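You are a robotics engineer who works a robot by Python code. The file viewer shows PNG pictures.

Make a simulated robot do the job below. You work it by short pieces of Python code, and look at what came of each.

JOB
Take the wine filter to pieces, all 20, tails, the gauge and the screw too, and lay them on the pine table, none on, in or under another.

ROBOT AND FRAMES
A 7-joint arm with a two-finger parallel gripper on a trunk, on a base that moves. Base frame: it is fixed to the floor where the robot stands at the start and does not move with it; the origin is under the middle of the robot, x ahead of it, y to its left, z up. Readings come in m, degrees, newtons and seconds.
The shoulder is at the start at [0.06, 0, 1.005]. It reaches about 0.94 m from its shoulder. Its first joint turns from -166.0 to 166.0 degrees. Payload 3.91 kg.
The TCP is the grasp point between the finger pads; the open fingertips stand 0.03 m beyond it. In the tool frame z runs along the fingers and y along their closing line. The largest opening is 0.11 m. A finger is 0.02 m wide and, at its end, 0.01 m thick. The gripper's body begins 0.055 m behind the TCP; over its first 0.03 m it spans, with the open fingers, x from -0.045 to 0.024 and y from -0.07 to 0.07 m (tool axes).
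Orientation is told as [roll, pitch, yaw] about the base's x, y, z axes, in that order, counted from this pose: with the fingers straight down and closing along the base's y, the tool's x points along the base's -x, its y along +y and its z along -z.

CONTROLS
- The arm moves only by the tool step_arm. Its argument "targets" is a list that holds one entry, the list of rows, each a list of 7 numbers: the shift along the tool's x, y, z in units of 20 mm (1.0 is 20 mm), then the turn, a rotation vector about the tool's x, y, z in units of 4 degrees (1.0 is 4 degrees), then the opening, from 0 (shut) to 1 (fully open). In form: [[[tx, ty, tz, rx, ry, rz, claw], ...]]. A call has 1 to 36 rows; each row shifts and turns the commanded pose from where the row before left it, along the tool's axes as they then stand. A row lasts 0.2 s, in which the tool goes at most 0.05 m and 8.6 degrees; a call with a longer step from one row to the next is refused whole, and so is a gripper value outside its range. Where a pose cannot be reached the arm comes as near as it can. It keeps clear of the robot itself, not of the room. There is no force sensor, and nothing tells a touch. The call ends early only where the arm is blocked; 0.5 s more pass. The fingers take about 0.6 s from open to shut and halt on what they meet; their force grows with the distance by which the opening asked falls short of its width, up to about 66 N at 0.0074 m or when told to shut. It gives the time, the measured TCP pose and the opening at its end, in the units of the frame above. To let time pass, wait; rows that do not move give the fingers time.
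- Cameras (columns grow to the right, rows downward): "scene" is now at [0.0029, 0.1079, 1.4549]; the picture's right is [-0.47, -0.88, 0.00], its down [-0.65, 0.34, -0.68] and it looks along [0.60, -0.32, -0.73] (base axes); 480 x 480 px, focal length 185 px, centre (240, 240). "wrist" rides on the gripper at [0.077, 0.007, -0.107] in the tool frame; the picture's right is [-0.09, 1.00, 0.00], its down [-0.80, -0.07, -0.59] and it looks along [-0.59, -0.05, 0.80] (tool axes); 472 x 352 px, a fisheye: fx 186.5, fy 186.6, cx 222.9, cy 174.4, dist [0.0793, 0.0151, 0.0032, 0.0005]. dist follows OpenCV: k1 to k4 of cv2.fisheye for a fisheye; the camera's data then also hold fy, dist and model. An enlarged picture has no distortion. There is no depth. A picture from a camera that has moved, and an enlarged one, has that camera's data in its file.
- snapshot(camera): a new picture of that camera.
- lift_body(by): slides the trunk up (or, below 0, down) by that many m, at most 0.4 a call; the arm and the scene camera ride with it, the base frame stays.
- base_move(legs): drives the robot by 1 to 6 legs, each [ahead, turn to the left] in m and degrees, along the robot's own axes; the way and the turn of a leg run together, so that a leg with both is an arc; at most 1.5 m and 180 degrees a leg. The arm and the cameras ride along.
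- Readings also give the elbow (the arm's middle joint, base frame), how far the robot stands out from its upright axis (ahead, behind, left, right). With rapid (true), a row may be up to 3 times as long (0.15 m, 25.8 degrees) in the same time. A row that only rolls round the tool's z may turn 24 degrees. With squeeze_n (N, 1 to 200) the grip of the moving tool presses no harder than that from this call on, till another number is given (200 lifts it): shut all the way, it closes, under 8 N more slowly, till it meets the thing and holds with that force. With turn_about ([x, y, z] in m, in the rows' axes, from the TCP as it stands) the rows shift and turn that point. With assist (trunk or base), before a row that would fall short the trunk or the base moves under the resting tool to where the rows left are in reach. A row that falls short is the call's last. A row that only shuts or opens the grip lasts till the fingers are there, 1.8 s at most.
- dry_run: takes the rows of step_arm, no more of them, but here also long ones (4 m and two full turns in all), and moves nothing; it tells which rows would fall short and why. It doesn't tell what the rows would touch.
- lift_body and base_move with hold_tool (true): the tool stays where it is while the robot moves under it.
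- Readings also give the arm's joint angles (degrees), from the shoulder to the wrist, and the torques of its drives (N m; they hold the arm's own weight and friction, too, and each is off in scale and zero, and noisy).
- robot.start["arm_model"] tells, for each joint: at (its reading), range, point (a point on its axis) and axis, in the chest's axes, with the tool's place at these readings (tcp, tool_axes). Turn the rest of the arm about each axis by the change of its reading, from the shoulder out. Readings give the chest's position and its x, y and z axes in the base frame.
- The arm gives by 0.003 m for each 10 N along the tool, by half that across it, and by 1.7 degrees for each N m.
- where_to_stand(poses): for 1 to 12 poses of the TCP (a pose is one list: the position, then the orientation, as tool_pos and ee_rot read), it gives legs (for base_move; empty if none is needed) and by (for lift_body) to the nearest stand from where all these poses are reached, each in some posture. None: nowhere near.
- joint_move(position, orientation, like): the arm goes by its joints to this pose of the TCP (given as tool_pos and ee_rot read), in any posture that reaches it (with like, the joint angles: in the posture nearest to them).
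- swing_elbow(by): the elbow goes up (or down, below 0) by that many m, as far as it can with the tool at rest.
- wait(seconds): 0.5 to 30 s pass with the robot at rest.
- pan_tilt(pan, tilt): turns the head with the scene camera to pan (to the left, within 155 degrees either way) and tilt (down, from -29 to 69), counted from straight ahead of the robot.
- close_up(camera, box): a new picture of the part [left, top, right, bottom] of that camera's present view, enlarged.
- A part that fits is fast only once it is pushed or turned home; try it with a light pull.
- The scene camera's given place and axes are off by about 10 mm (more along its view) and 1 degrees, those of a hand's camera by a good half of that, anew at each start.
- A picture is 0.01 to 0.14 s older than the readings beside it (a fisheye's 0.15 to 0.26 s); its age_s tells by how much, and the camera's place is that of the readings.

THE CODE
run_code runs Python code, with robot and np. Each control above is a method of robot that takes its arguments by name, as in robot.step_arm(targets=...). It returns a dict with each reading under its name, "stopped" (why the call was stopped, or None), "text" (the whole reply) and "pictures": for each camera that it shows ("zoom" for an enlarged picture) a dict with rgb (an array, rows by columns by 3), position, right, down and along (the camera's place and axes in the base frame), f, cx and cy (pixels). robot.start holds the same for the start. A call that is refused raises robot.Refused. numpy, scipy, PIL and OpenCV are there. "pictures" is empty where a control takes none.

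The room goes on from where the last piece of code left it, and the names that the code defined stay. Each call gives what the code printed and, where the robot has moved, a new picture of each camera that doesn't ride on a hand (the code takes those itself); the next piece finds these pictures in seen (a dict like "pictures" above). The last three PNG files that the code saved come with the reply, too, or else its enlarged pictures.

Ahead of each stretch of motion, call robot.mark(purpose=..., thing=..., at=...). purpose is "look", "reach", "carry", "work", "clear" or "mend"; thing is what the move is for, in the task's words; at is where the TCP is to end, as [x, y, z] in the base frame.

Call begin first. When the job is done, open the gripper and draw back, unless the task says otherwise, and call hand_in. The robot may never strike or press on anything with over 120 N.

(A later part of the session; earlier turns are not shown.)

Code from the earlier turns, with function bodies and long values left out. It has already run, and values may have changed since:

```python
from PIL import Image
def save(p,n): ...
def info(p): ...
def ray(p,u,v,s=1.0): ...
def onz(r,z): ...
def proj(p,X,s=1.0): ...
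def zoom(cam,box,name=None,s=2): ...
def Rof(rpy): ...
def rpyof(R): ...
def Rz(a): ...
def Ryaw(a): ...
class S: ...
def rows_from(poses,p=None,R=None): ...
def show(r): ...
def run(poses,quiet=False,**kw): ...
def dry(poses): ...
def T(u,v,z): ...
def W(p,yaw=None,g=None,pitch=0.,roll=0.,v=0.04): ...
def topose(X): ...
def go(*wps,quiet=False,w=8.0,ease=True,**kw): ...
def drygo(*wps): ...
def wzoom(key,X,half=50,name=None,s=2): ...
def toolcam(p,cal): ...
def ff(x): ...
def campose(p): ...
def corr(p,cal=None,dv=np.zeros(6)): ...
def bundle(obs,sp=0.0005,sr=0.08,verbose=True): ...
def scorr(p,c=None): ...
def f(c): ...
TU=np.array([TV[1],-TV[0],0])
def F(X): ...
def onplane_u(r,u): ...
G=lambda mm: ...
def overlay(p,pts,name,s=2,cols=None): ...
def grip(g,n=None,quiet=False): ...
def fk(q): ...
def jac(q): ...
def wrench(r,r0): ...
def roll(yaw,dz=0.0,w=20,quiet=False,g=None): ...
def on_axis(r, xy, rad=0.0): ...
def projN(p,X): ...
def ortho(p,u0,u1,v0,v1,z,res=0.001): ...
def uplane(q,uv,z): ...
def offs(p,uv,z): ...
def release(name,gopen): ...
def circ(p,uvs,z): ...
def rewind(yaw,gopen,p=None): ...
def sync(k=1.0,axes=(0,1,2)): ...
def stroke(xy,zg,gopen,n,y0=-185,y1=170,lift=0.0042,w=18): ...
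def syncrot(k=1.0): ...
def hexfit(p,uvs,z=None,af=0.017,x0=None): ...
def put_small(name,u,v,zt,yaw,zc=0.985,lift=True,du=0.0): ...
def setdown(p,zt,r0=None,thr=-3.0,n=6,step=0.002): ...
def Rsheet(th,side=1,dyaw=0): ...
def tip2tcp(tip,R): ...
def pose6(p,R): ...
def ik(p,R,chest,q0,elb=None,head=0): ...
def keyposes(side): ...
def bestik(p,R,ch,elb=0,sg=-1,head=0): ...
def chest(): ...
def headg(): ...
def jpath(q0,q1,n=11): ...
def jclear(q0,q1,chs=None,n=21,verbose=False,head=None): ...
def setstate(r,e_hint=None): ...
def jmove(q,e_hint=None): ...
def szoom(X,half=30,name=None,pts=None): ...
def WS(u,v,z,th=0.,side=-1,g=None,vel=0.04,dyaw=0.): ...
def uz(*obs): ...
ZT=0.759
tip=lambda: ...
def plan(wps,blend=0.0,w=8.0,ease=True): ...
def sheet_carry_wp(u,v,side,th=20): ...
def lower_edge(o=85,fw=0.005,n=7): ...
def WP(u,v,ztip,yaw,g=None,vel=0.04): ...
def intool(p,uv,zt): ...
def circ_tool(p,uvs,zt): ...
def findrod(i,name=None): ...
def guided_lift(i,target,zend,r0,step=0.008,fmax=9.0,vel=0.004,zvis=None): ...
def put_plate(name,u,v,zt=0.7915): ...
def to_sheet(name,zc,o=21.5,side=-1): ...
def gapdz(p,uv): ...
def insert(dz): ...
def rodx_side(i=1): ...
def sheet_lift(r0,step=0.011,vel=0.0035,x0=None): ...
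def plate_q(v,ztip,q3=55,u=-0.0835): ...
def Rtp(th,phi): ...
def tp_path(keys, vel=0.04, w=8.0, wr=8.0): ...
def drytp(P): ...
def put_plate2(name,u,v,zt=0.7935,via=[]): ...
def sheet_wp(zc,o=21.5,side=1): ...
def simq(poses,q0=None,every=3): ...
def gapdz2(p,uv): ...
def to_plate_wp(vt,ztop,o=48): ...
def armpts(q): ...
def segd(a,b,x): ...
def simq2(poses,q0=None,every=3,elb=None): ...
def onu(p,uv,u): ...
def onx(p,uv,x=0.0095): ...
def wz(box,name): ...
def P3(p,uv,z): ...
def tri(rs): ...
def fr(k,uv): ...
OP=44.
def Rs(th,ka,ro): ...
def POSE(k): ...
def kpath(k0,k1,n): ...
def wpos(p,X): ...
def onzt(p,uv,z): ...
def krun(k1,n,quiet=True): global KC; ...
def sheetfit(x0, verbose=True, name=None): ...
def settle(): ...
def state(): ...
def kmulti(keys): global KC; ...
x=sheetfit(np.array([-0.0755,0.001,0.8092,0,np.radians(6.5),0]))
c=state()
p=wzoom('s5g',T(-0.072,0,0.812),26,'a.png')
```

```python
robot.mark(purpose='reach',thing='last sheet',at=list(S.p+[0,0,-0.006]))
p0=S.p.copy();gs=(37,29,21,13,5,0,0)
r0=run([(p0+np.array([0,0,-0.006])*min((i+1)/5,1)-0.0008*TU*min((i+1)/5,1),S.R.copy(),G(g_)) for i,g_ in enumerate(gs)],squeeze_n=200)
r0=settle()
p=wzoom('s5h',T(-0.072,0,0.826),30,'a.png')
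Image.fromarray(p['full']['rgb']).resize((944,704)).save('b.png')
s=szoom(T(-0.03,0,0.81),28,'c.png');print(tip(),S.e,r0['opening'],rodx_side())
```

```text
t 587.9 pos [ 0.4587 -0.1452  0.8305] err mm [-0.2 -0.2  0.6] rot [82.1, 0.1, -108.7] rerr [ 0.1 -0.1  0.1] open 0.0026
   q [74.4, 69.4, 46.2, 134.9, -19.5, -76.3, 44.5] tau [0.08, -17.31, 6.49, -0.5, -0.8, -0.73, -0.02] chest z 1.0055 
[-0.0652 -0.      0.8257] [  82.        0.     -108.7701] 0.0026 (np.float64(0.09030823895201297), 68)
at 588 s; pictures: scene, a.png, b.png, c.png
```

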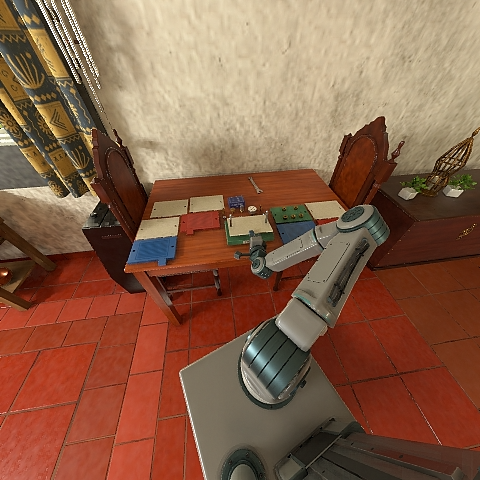

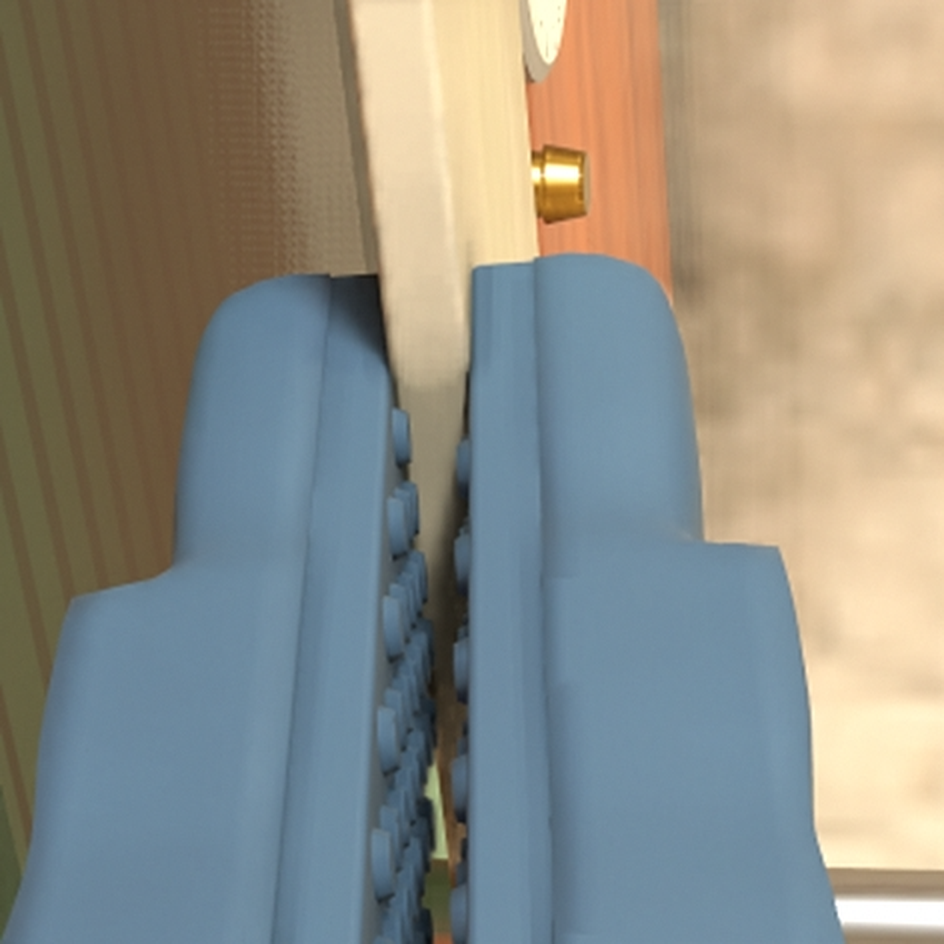

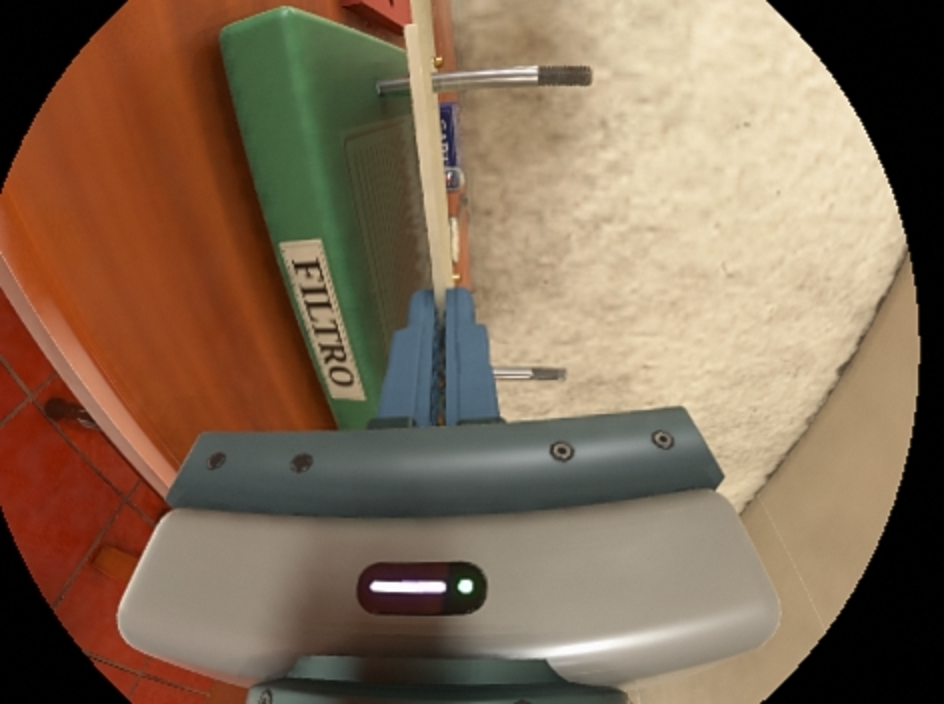

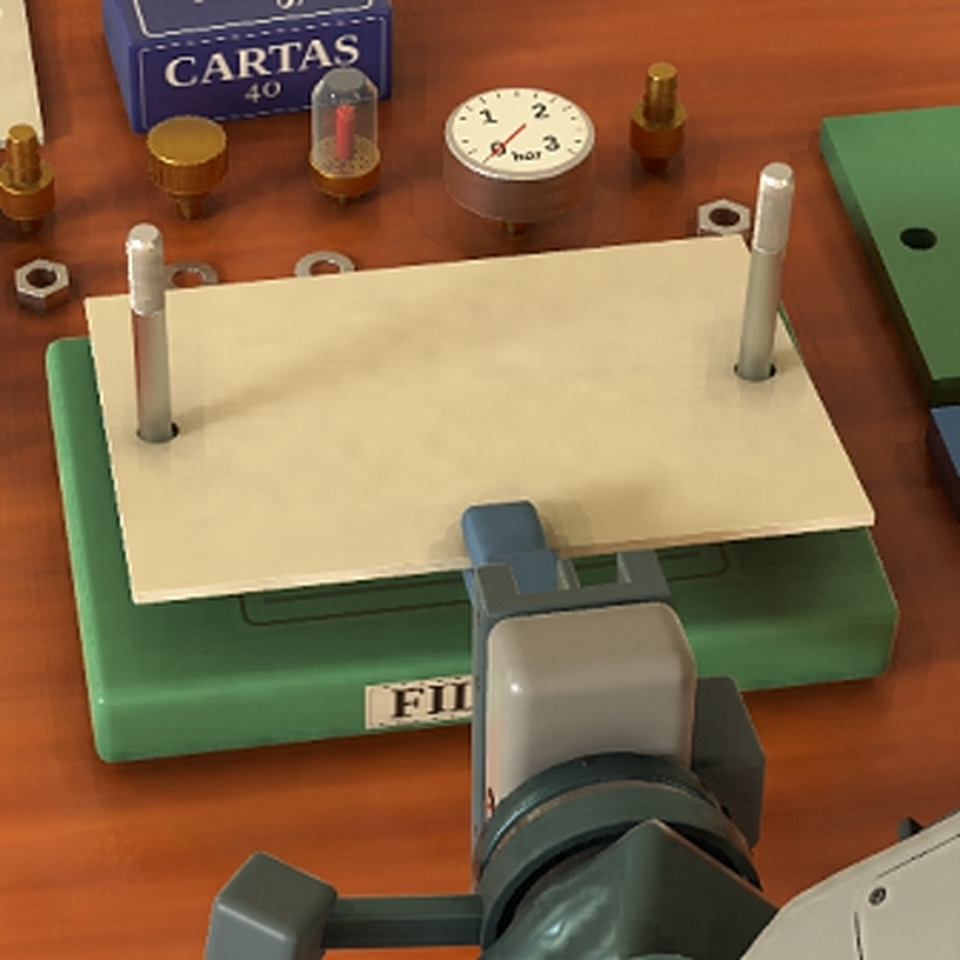

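```python
robot.mark(purpose='work',thing='last sheet',at=[S.p[0],S.p[1],0.922])
t0=tip()
r=go(WS(t0[0]-0.0014,t0[1]+0.0004,t0[2]+0.012,0,1,vel=0.0018));x0,n=rodx_side();print(x0,n)
s=szoom(T(-0.03,0,0.83),28,'c.png')
if abs(r['opening']-r0['opening'])<0.0009:
    print(sheet_lift(r,x0=0.0899))
w=robot.snapshot(camera='wrist')['pictures']['wrist'];Image.fromarray(w['rgb']).resize((944,704)).save('b.png')
s=szoom(T(-0.05,0.25,0.77),45,'a.png')
```

```text
t 589.9 pos [ 0.4594 -0.1437  0.839 ] err mm [2.  0.4 1.3] rot [89.9, 0.1, -108.8] rerr [ 0.1  0.1 -0. ] open 0.0026
   q [74.2, 72.8, 44.8, 133.8, -27.7, -82.8, 44.5] tau [0.46, -16.81, 6.56, 0.48, -0.99, -0.86, 0.0] chest z 1.0055 
0.08902634561238681 67
z 0.8487 err [1.5 0.9 0.5] rod -0.88 67 F [-0.2  0.1  0.2] [89.7, 0.0, -108.8] 0.0026
z 0.8597 err [1.4 0.3 2.1] rod 0.13 72 F [ 0.6 -0.7  0. ] [89.7, 0.0, -108.7] 0.0026
z 0.8707 err [ 0.2 -0.3 -0.6] rod 0.2 58 F [ 1.2 -0.9 -0.3] [89.7, 0.1, -108.8] 0.0026
z 0.8817 err [ 0.8 -0.5  0.9] rod 0.13 28 F [ 1.3 -0.6 -0. ] [89.7, 0.0, -108.7] 0.0026
z 0.8927 err [ 0.2 -0.3  1.2] rod None 4 F [ 4.1  0.5 -1.6] [89.7, 0.0, -108.7] 0.0026
z 0.903 err [ 0.6 -0.5  1.2] rod -0.27 42 F [ 2.9 -0.9 -1.2] [89.7, 0.0, -108.8] 0.0026
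True
at 599 s; pictures: scene, c.png, b.png, a.png
```

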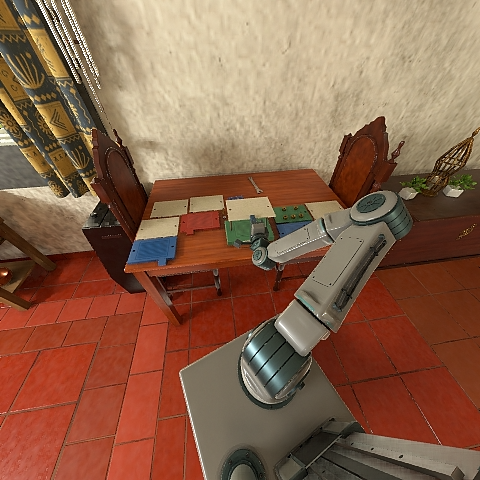

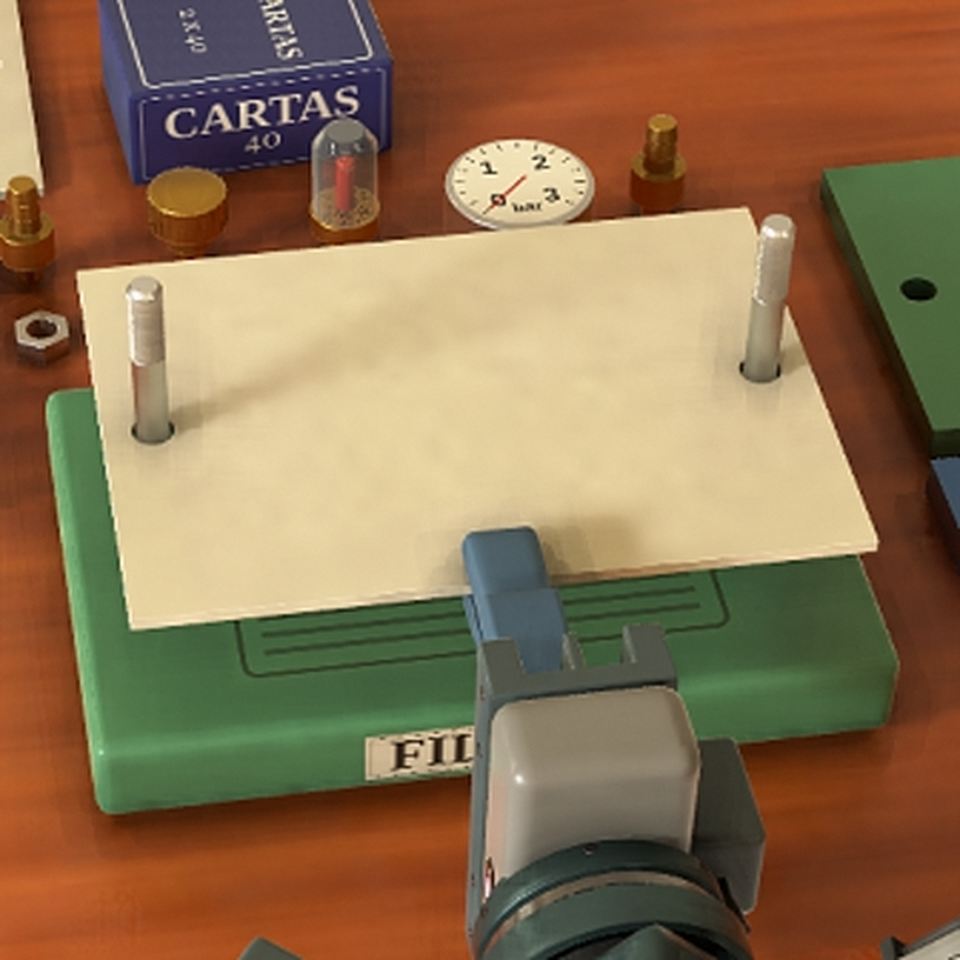

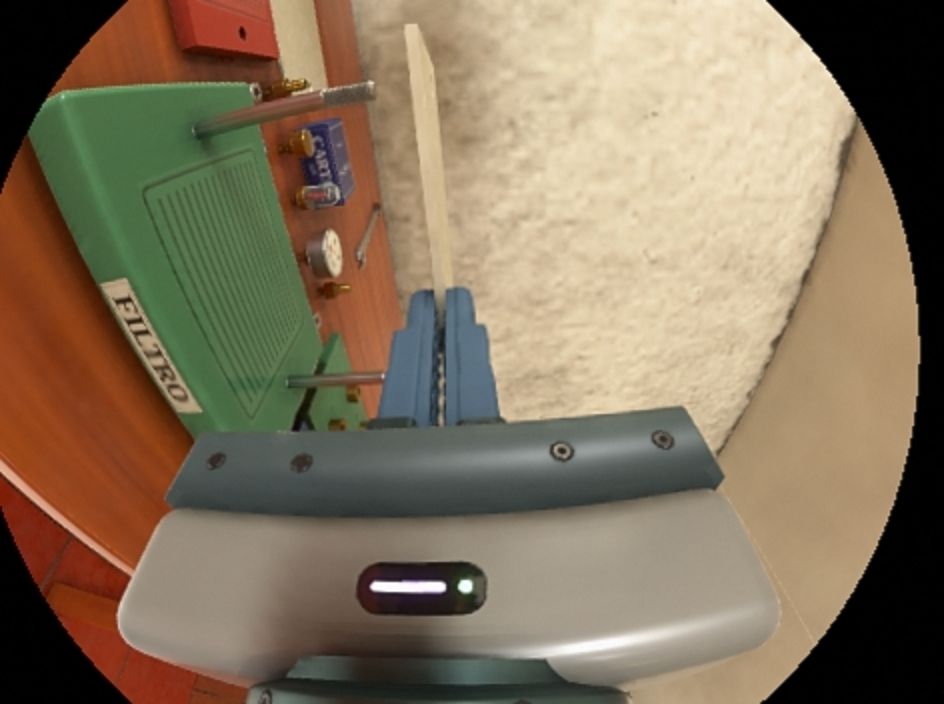

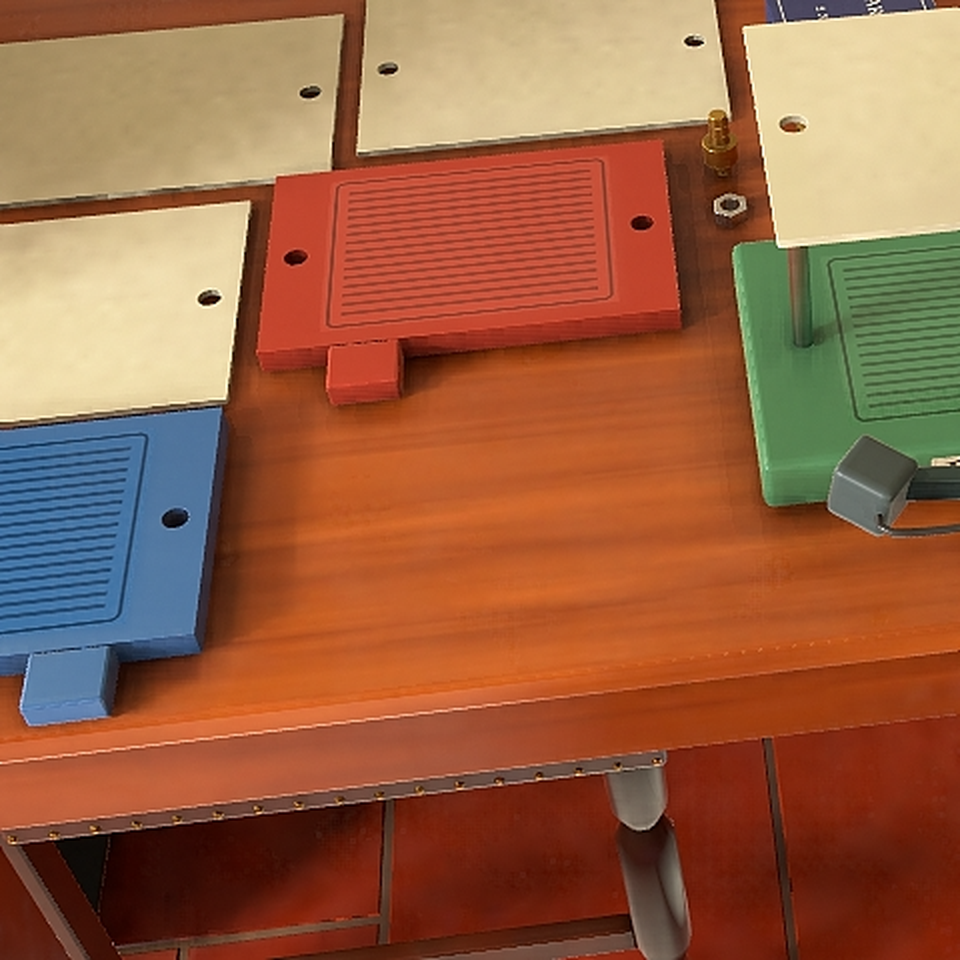

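```python
q=scorr(s);print([np.round(F(onz(ray(q,*uv,2),z))[:2],4) for uv,z in [((333,404),0.76),((403,399),0.76),((200,652),0.759),((770,505),0.76),((500,690),0.759)]])
u_,v_=-0.1255,0.243;h0=ZT+0.144*np.sin(np.radians(20))+0.002
wp=[WS(-0.08,0.235,0.928,0,1,vel=0.03),WS(u_-0.003,v_,0.885,16,1,vel=0.025),WS(u_,v_,h0+0.016,20,1,vel=0.022),WS(u_,v_,h0,20,1,vel=0.006)]
q=simq2(topose(plan(wp)),every=3)
r=drygo(*wp)
if 'every row' in r['text']:
    robot.mark(purpose='carry',thing='last sheet',at=list(wp[-1]['p']))
    r=go(*wp,ease=2)
w=robot.snapshot(camera='wrist')['pictures']['wrist'];Image.fromarray(w['rgb']).resize((944,704)).save('a.png')
s=szoom(T(-0.05,0.25,0.77),45,'b.png')
```

```text
[array([0.0255, 0.325 ]), array([0.0235, 0.2906]), array([-0.1219,  0.376 ]), array([-0.0757,  0.1173]), array([-0.1637,  0.2442])]
0 [-0.067  0.014  0.922] [ 76.  61.  54. 140. -16. -80.  46.] 0.0 elbow [-0.4  -0.21  1.17] wrist [-0.3   0.01  0.92] rod 0.216
3 [-0.072  0.101  0.925] [ 60.  60.  54. 141.  -5. -92.  45.] 0.0 elbow [-0.33 -0.14  1.18] wrist [-0.31  0.1   0.92] rod 0.208
6 [-0.077  0.188  0.927] [  44.   60.   54.  137.    7. -100.   47.] 0.0 elbow [-0.29 -0.06  1.18] wrist [-0.31  0.19  0.93] rod 0.234
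9 [-0.107  0.24   0.904] [ 33.  56.  54. 138.  24. -97.  51.] 0.0 elbow [-0.29  0.01  1.2 ] wrist [-0.34  0.24  0.94] rod 0.283
12 [-0.126  0.243  0.843] [ 33.  62.  54. 138.  27. -95.  50.] 0.0 elbow [-0.27  0.01  1.17] wrist [-0.35  0.24  0.92] rod 0.295
15 [-0.126  0.243  0.813] [ 34.  68.  54. 136.  23. -97.  47.] 0.0 elbow [-0.25 -0.01  1.12] wrist [-0.35  0.24  0.89] rod 0.295
16 [-0.126  0.243  0.81 ] [ 34.  69.  54. 136.  22. -97.  47.] 0.0 elbow [-0.25 -0.01  1.12] wrist [-0.35  0.24  0.89] rod 0.296
every row is in reach
t 602.8 pos [0.4821 0.1043 0.8208] err mm [0.7 0.4 0.3] rot [70.0, 0.0, -108.8] rerr [ 0.  0. -0.] open 0.0026
   q [41.3, 80.4, 62.4, 136.0, 15.5, -101.8, 33.4] tau [-0.21, -16.57, 7.31, 0.4, -0.86, -0.66, -0.05] chest z 1.0056
at 603 s; pictures: scene, a.png, b.png
```

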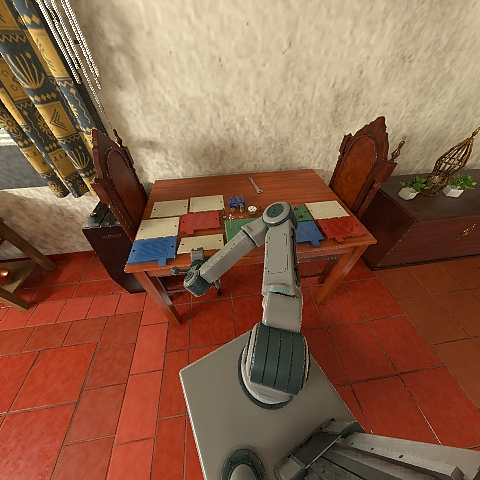

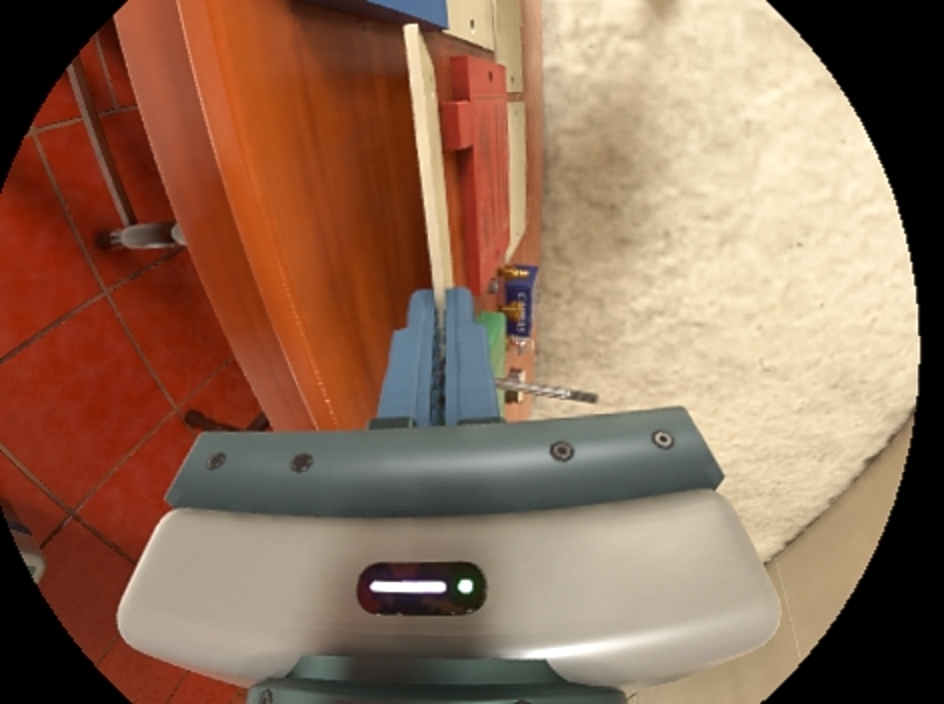

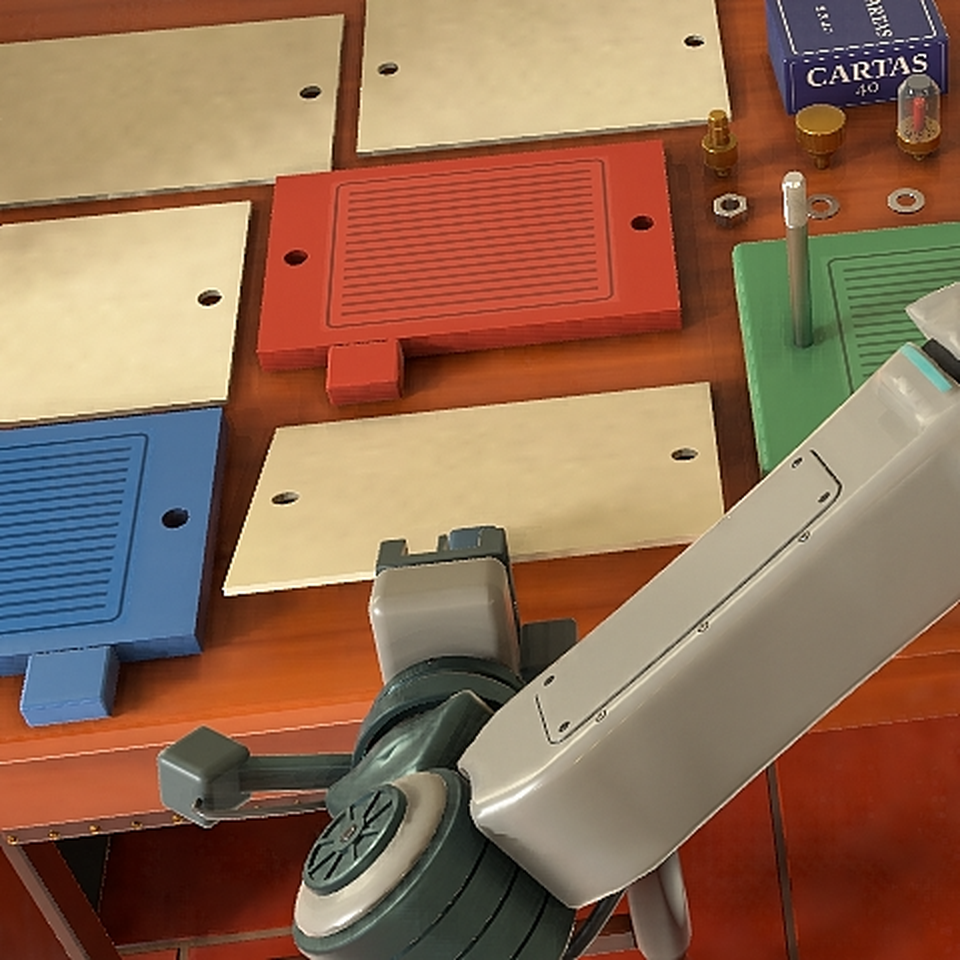

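```python
robot.mark(purpose='clear',thing='last sheet',at=list(S.p-0.018*TU))
p0=S.p.copy();n=7
poses=[(p0.copy(),S.R.copy(),G(84)*(i+1)/n) for i in range(n)]+[(p0-0.003*(i+1)*TU,S.R.copy(),G(84)) for i in range(5)]
r=run(poses);settle()
w=robot.snapshot(camera='wrist')['pictures']['wrist'];Image.fromarray(w['rgb']).resize((944,704)).save('a.png')
s=szoom(T(-0.05,0.25,0.77),45,'b.png')
p=wzoom('s5z',T(-0.145,0.243,0.765),36,'c.png')
```

```text
t 607.0 pos [0.4682 0.1085 0.8199] err mm [ 1.  -0.3 -0.6] rot [69.9, 0.0, -108.8] rerr [ 0.   0.1 -0. ] open 0.0838
   q [40.5, 80.8, 62.2, 138.0, 15.8, -104.5, 34.3] tau [-0.05, -16.07, 6.96, 0.89, -0.96, -0.63, -0.02] chest z 1.0056
at 608 s; pictures: scene, a.png, b.png, c.png
```

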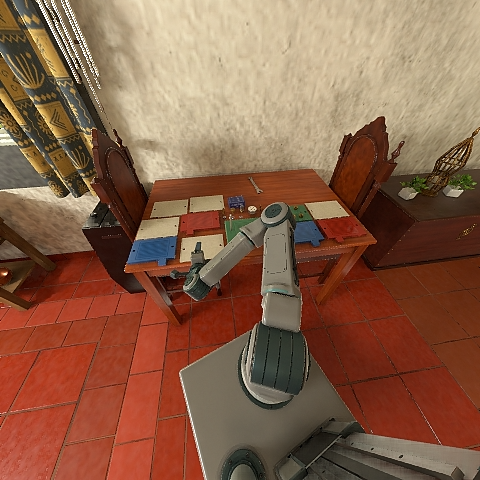

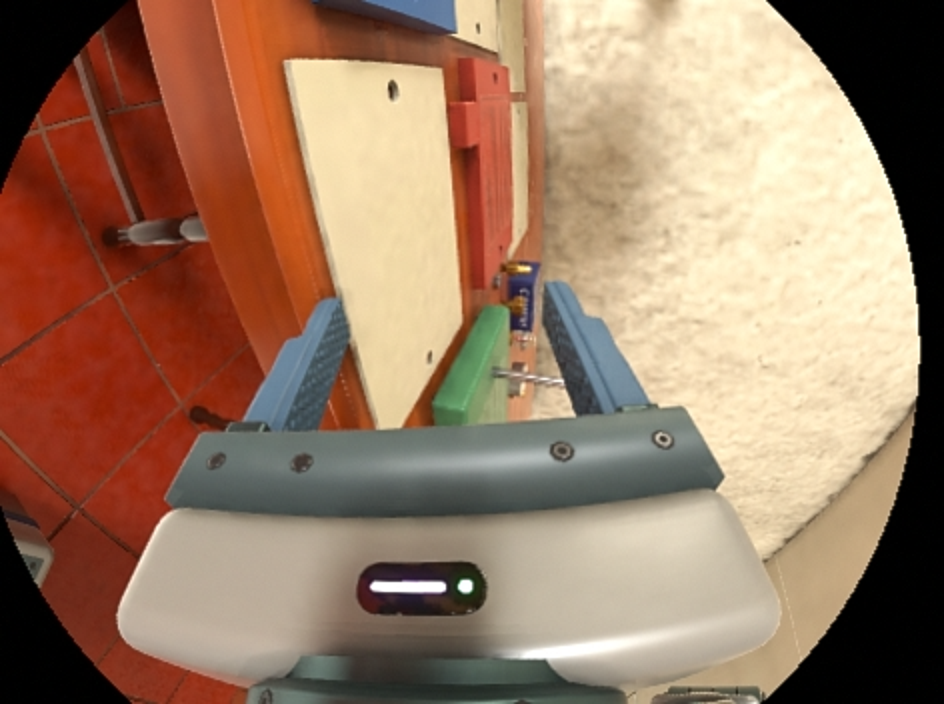

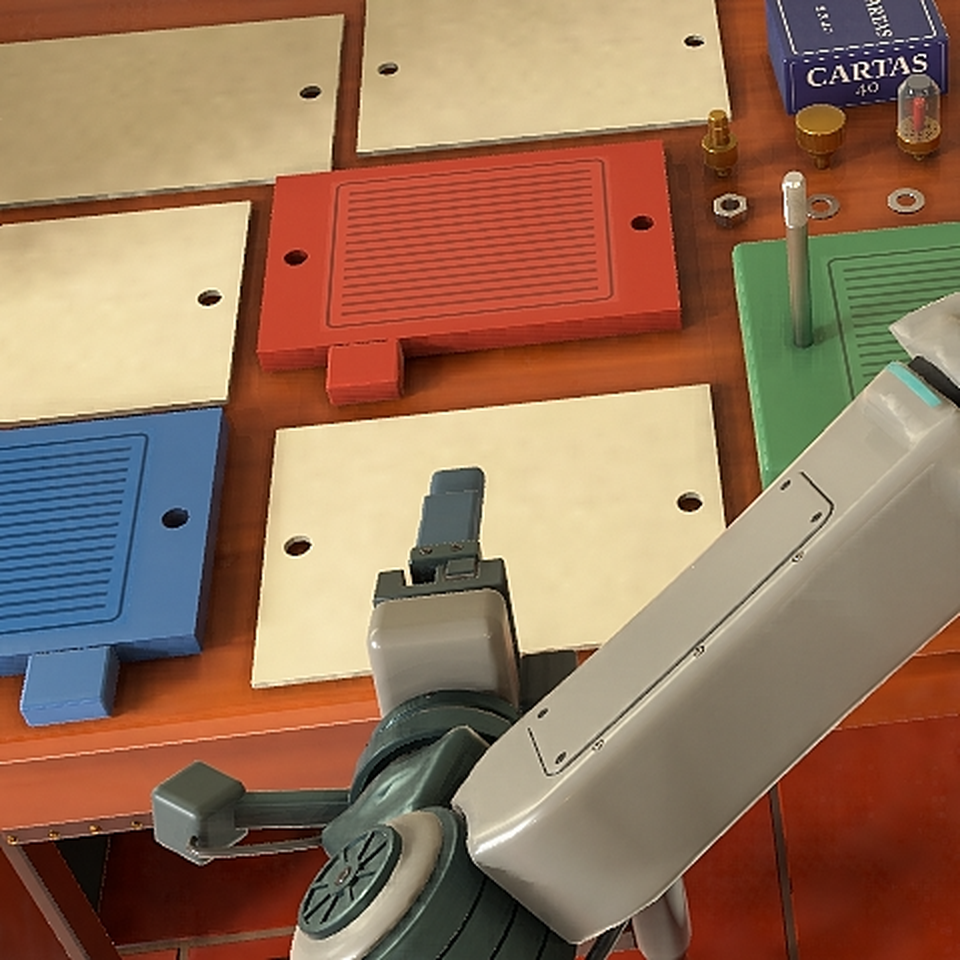

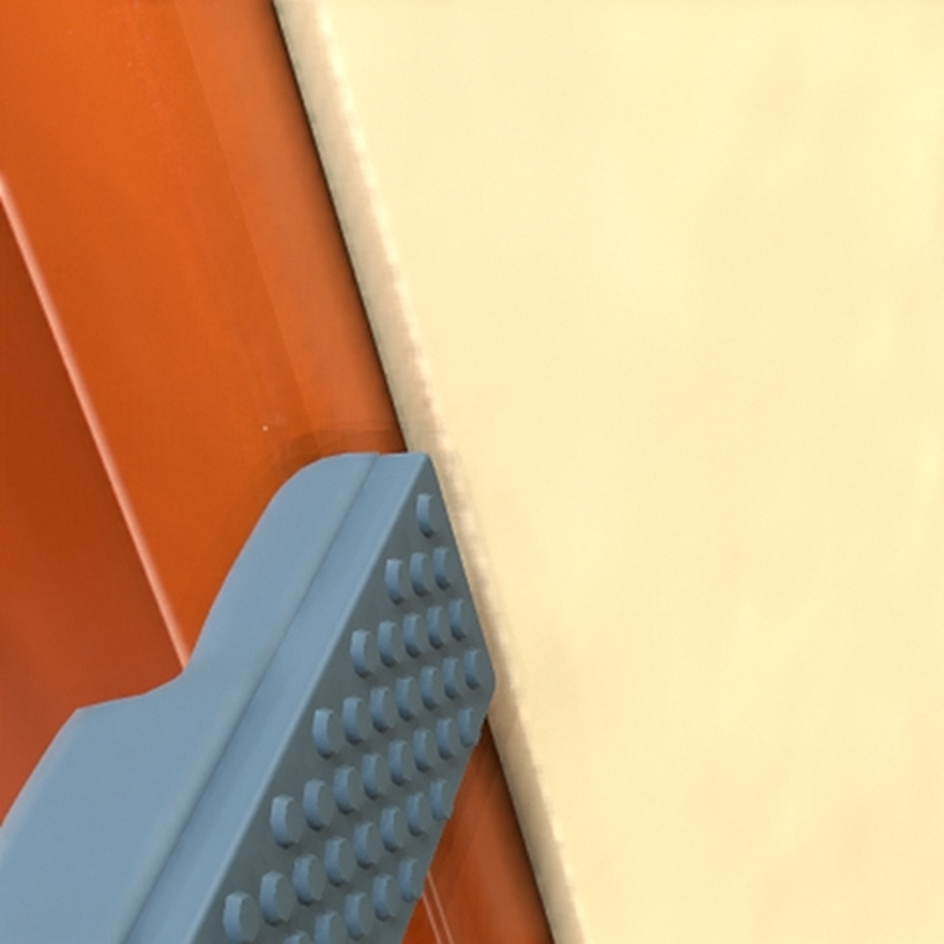

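```python
t0=tip()
wp=[WS(t0[0]-0.008,t0[1],t0[2]+0.03,22,1,vel=0.018),WS(-0.215,0.33,0.93,45,1,g=1.0,vel=0.035)]
q=simq2(topose(plan(wp)),every=2);r=drygo(*wp)
if 'every row' in r['text']:
    robot.mark(purpose='clear',thing='last sheet',at=list(wp[-1]['p']))
    r=go(*wp);settle()
sL=szoom(T(0.09,0.35,0.77),62,'a.png')
sM=szoom(T(0.09,0.0,0.77),34,'b.png')
sR=szoom(T(0.04,-0.37,0.77),52,'c.png')
```

```text
0 [-0.143  0.243  0.819] [  40.   78.   62.  139.   19. -104.   37.] 0.0 elbow [-0.25 -0.04  1.07] wrist [-0.36  0.24  0.9 ] rod 0.308
2 [-0.159  0.258  0.855] [ 34.  59.  62. 141.  38. -92.  48.] 0.0 elbow [-0.28  0.    1.18] wrist [-0.37  0.26  0.96] rod 0.326
4 [-0.191  0.299  0.898] [ 26.  37.  62. 137.  64. -68.  48.] 0.0 elbow [-0.37  0.06  1.3 ] wrist [-0.38  0.3   1.04] rod 0.373
6 [-0.215  0.33   0.93 ] [ 23.  26.  62. 132.  85. -55.  37.] 0.0 elbow [-0.43  0.08  1.34] wrist [-0.38  0.33  1.1 ] rod 0.412
every row is in reach
t 609.9 pos [0.4315 0.2118 0.9515] err mm [ 0.2 -1.1  0.3] rot [45.0, -0.2, -108.7] rerr [-0.2  0.1  0.1] open 0.1101
   q [34.4, 63.9, 92.8, 131.5, 71.4, -95.6, 27.5] tau [0.33, -14.65, 7.61, -3.2, -0.8, -0.24, -0.07] chest z 1.0051
at 610 s; pictures: scene, a.png, b.png, c.png
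```

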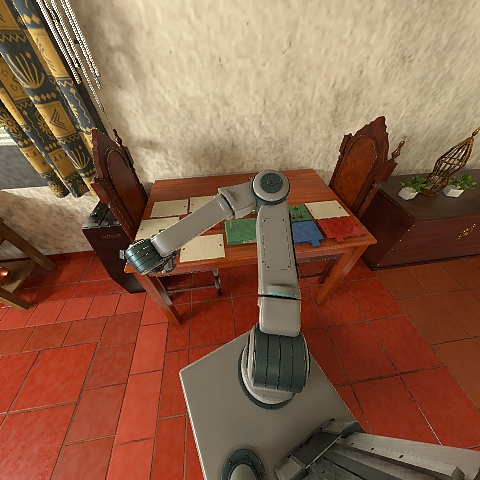

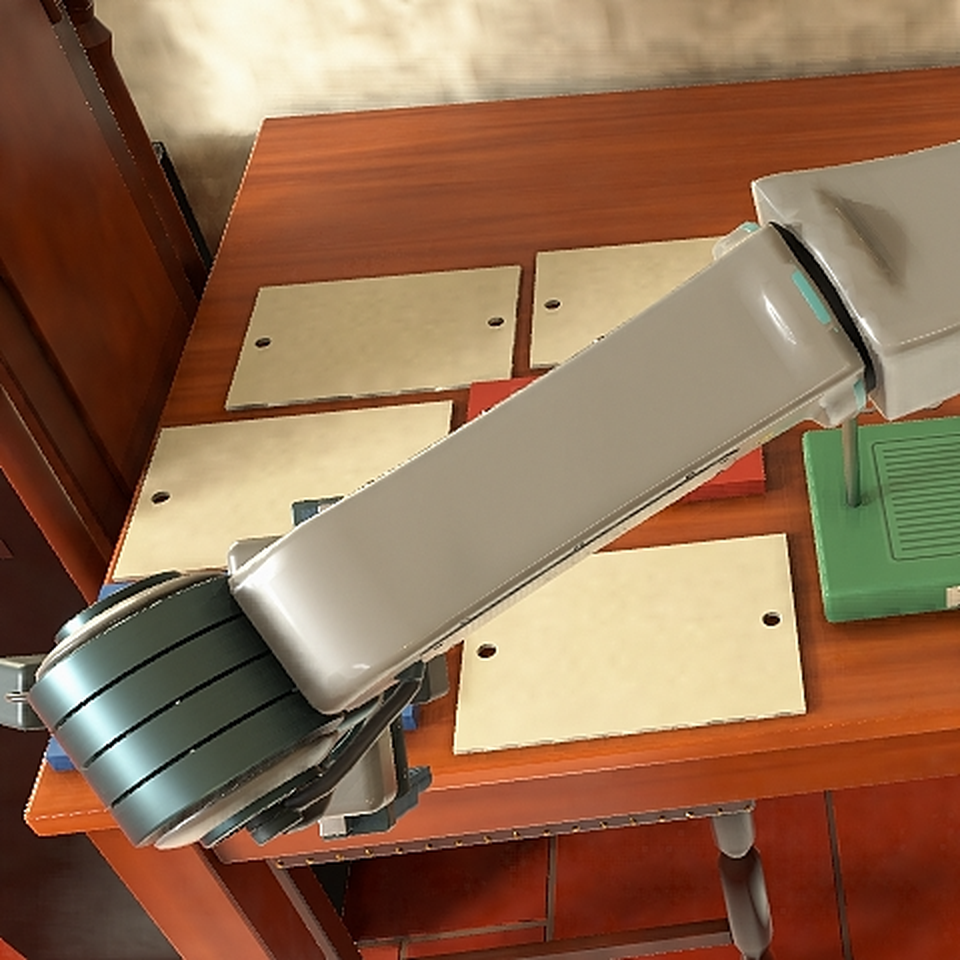

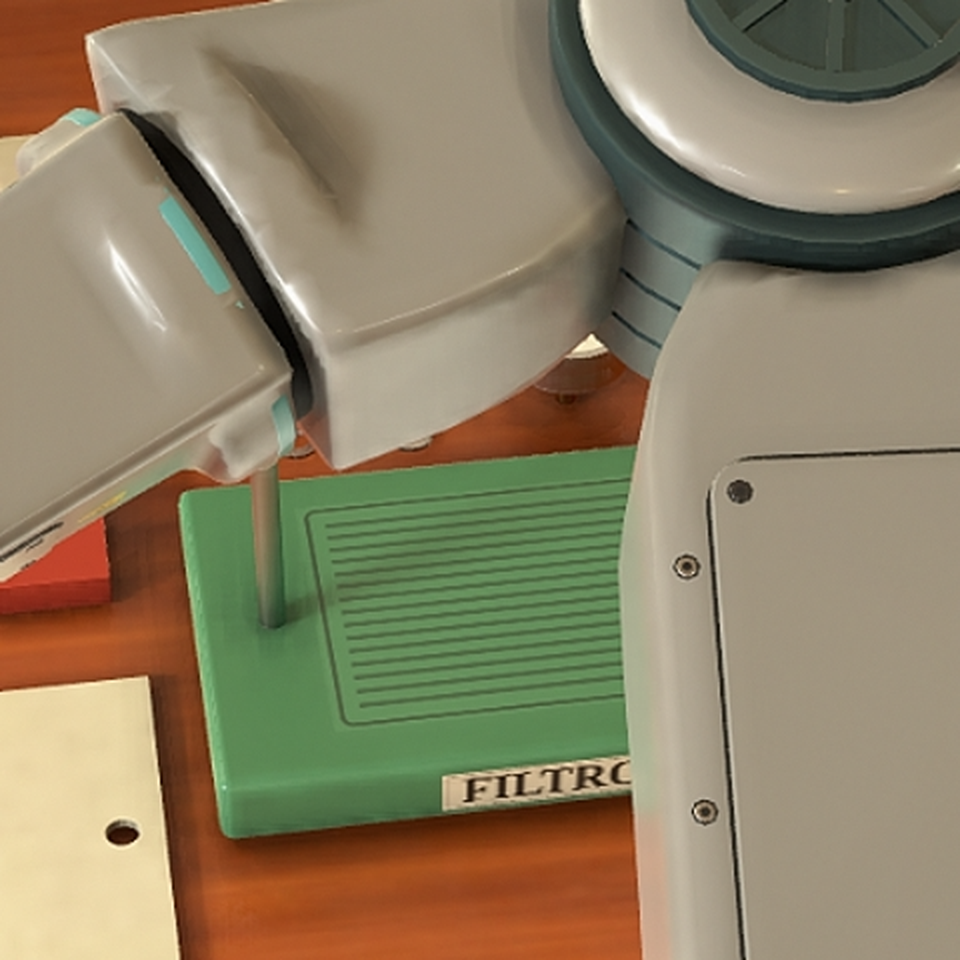

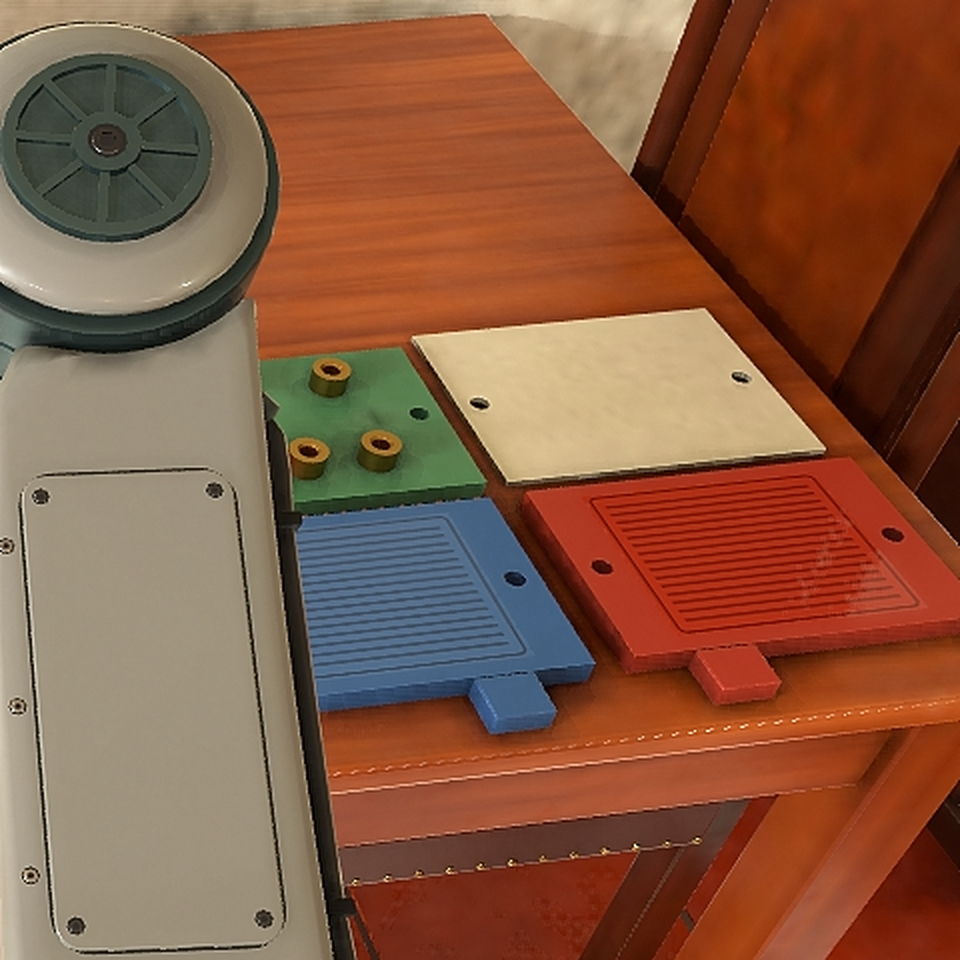

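```python
w=robot.snapshot(camera='wrist')['pictures']['wrist'];Image.fromarray(w['rgb']).resize((1180,880),Image.LANCZOS).save('a.png')
p=wzoom('fin1',T(0.16,0.0,0.77),30,'b.png')
z=zoom('scene',[0,170,150,320],'c.png',2)
```

```text
at 610 s; pictures: a.png, b.png, c.png
```

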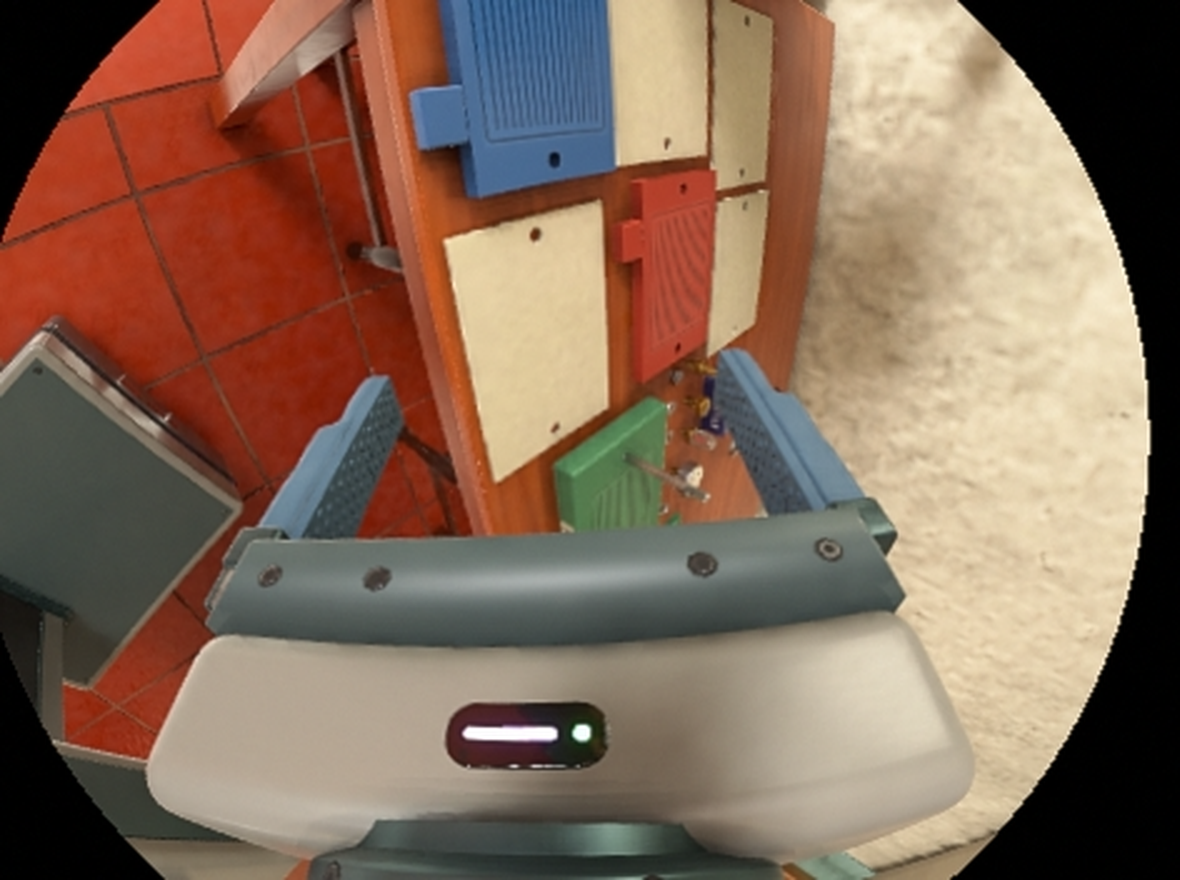

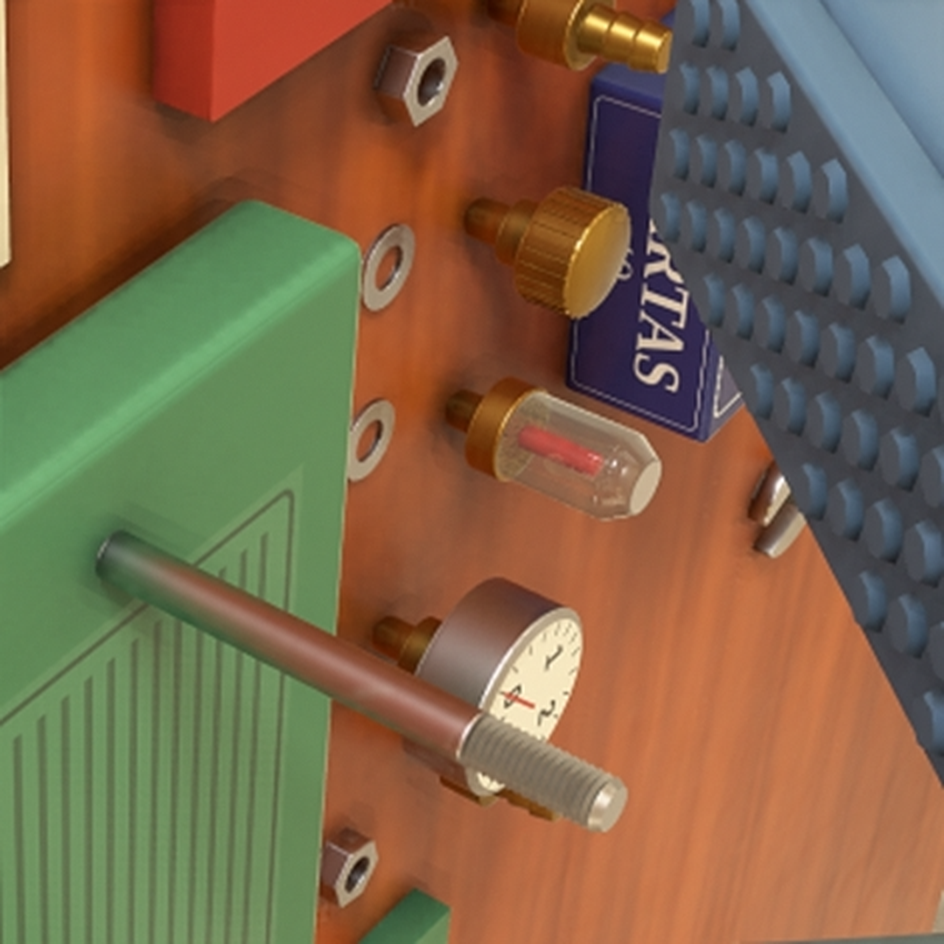

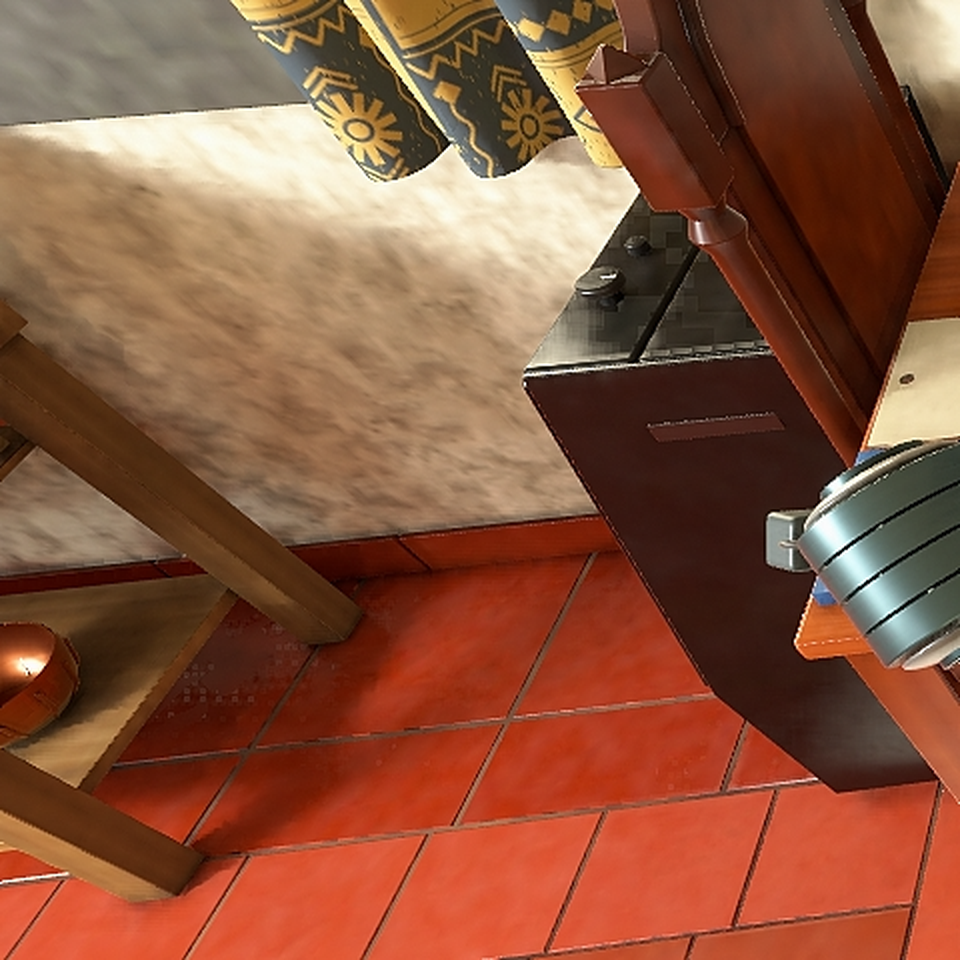

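Request:
hand_in()

```text
Handed in.
```

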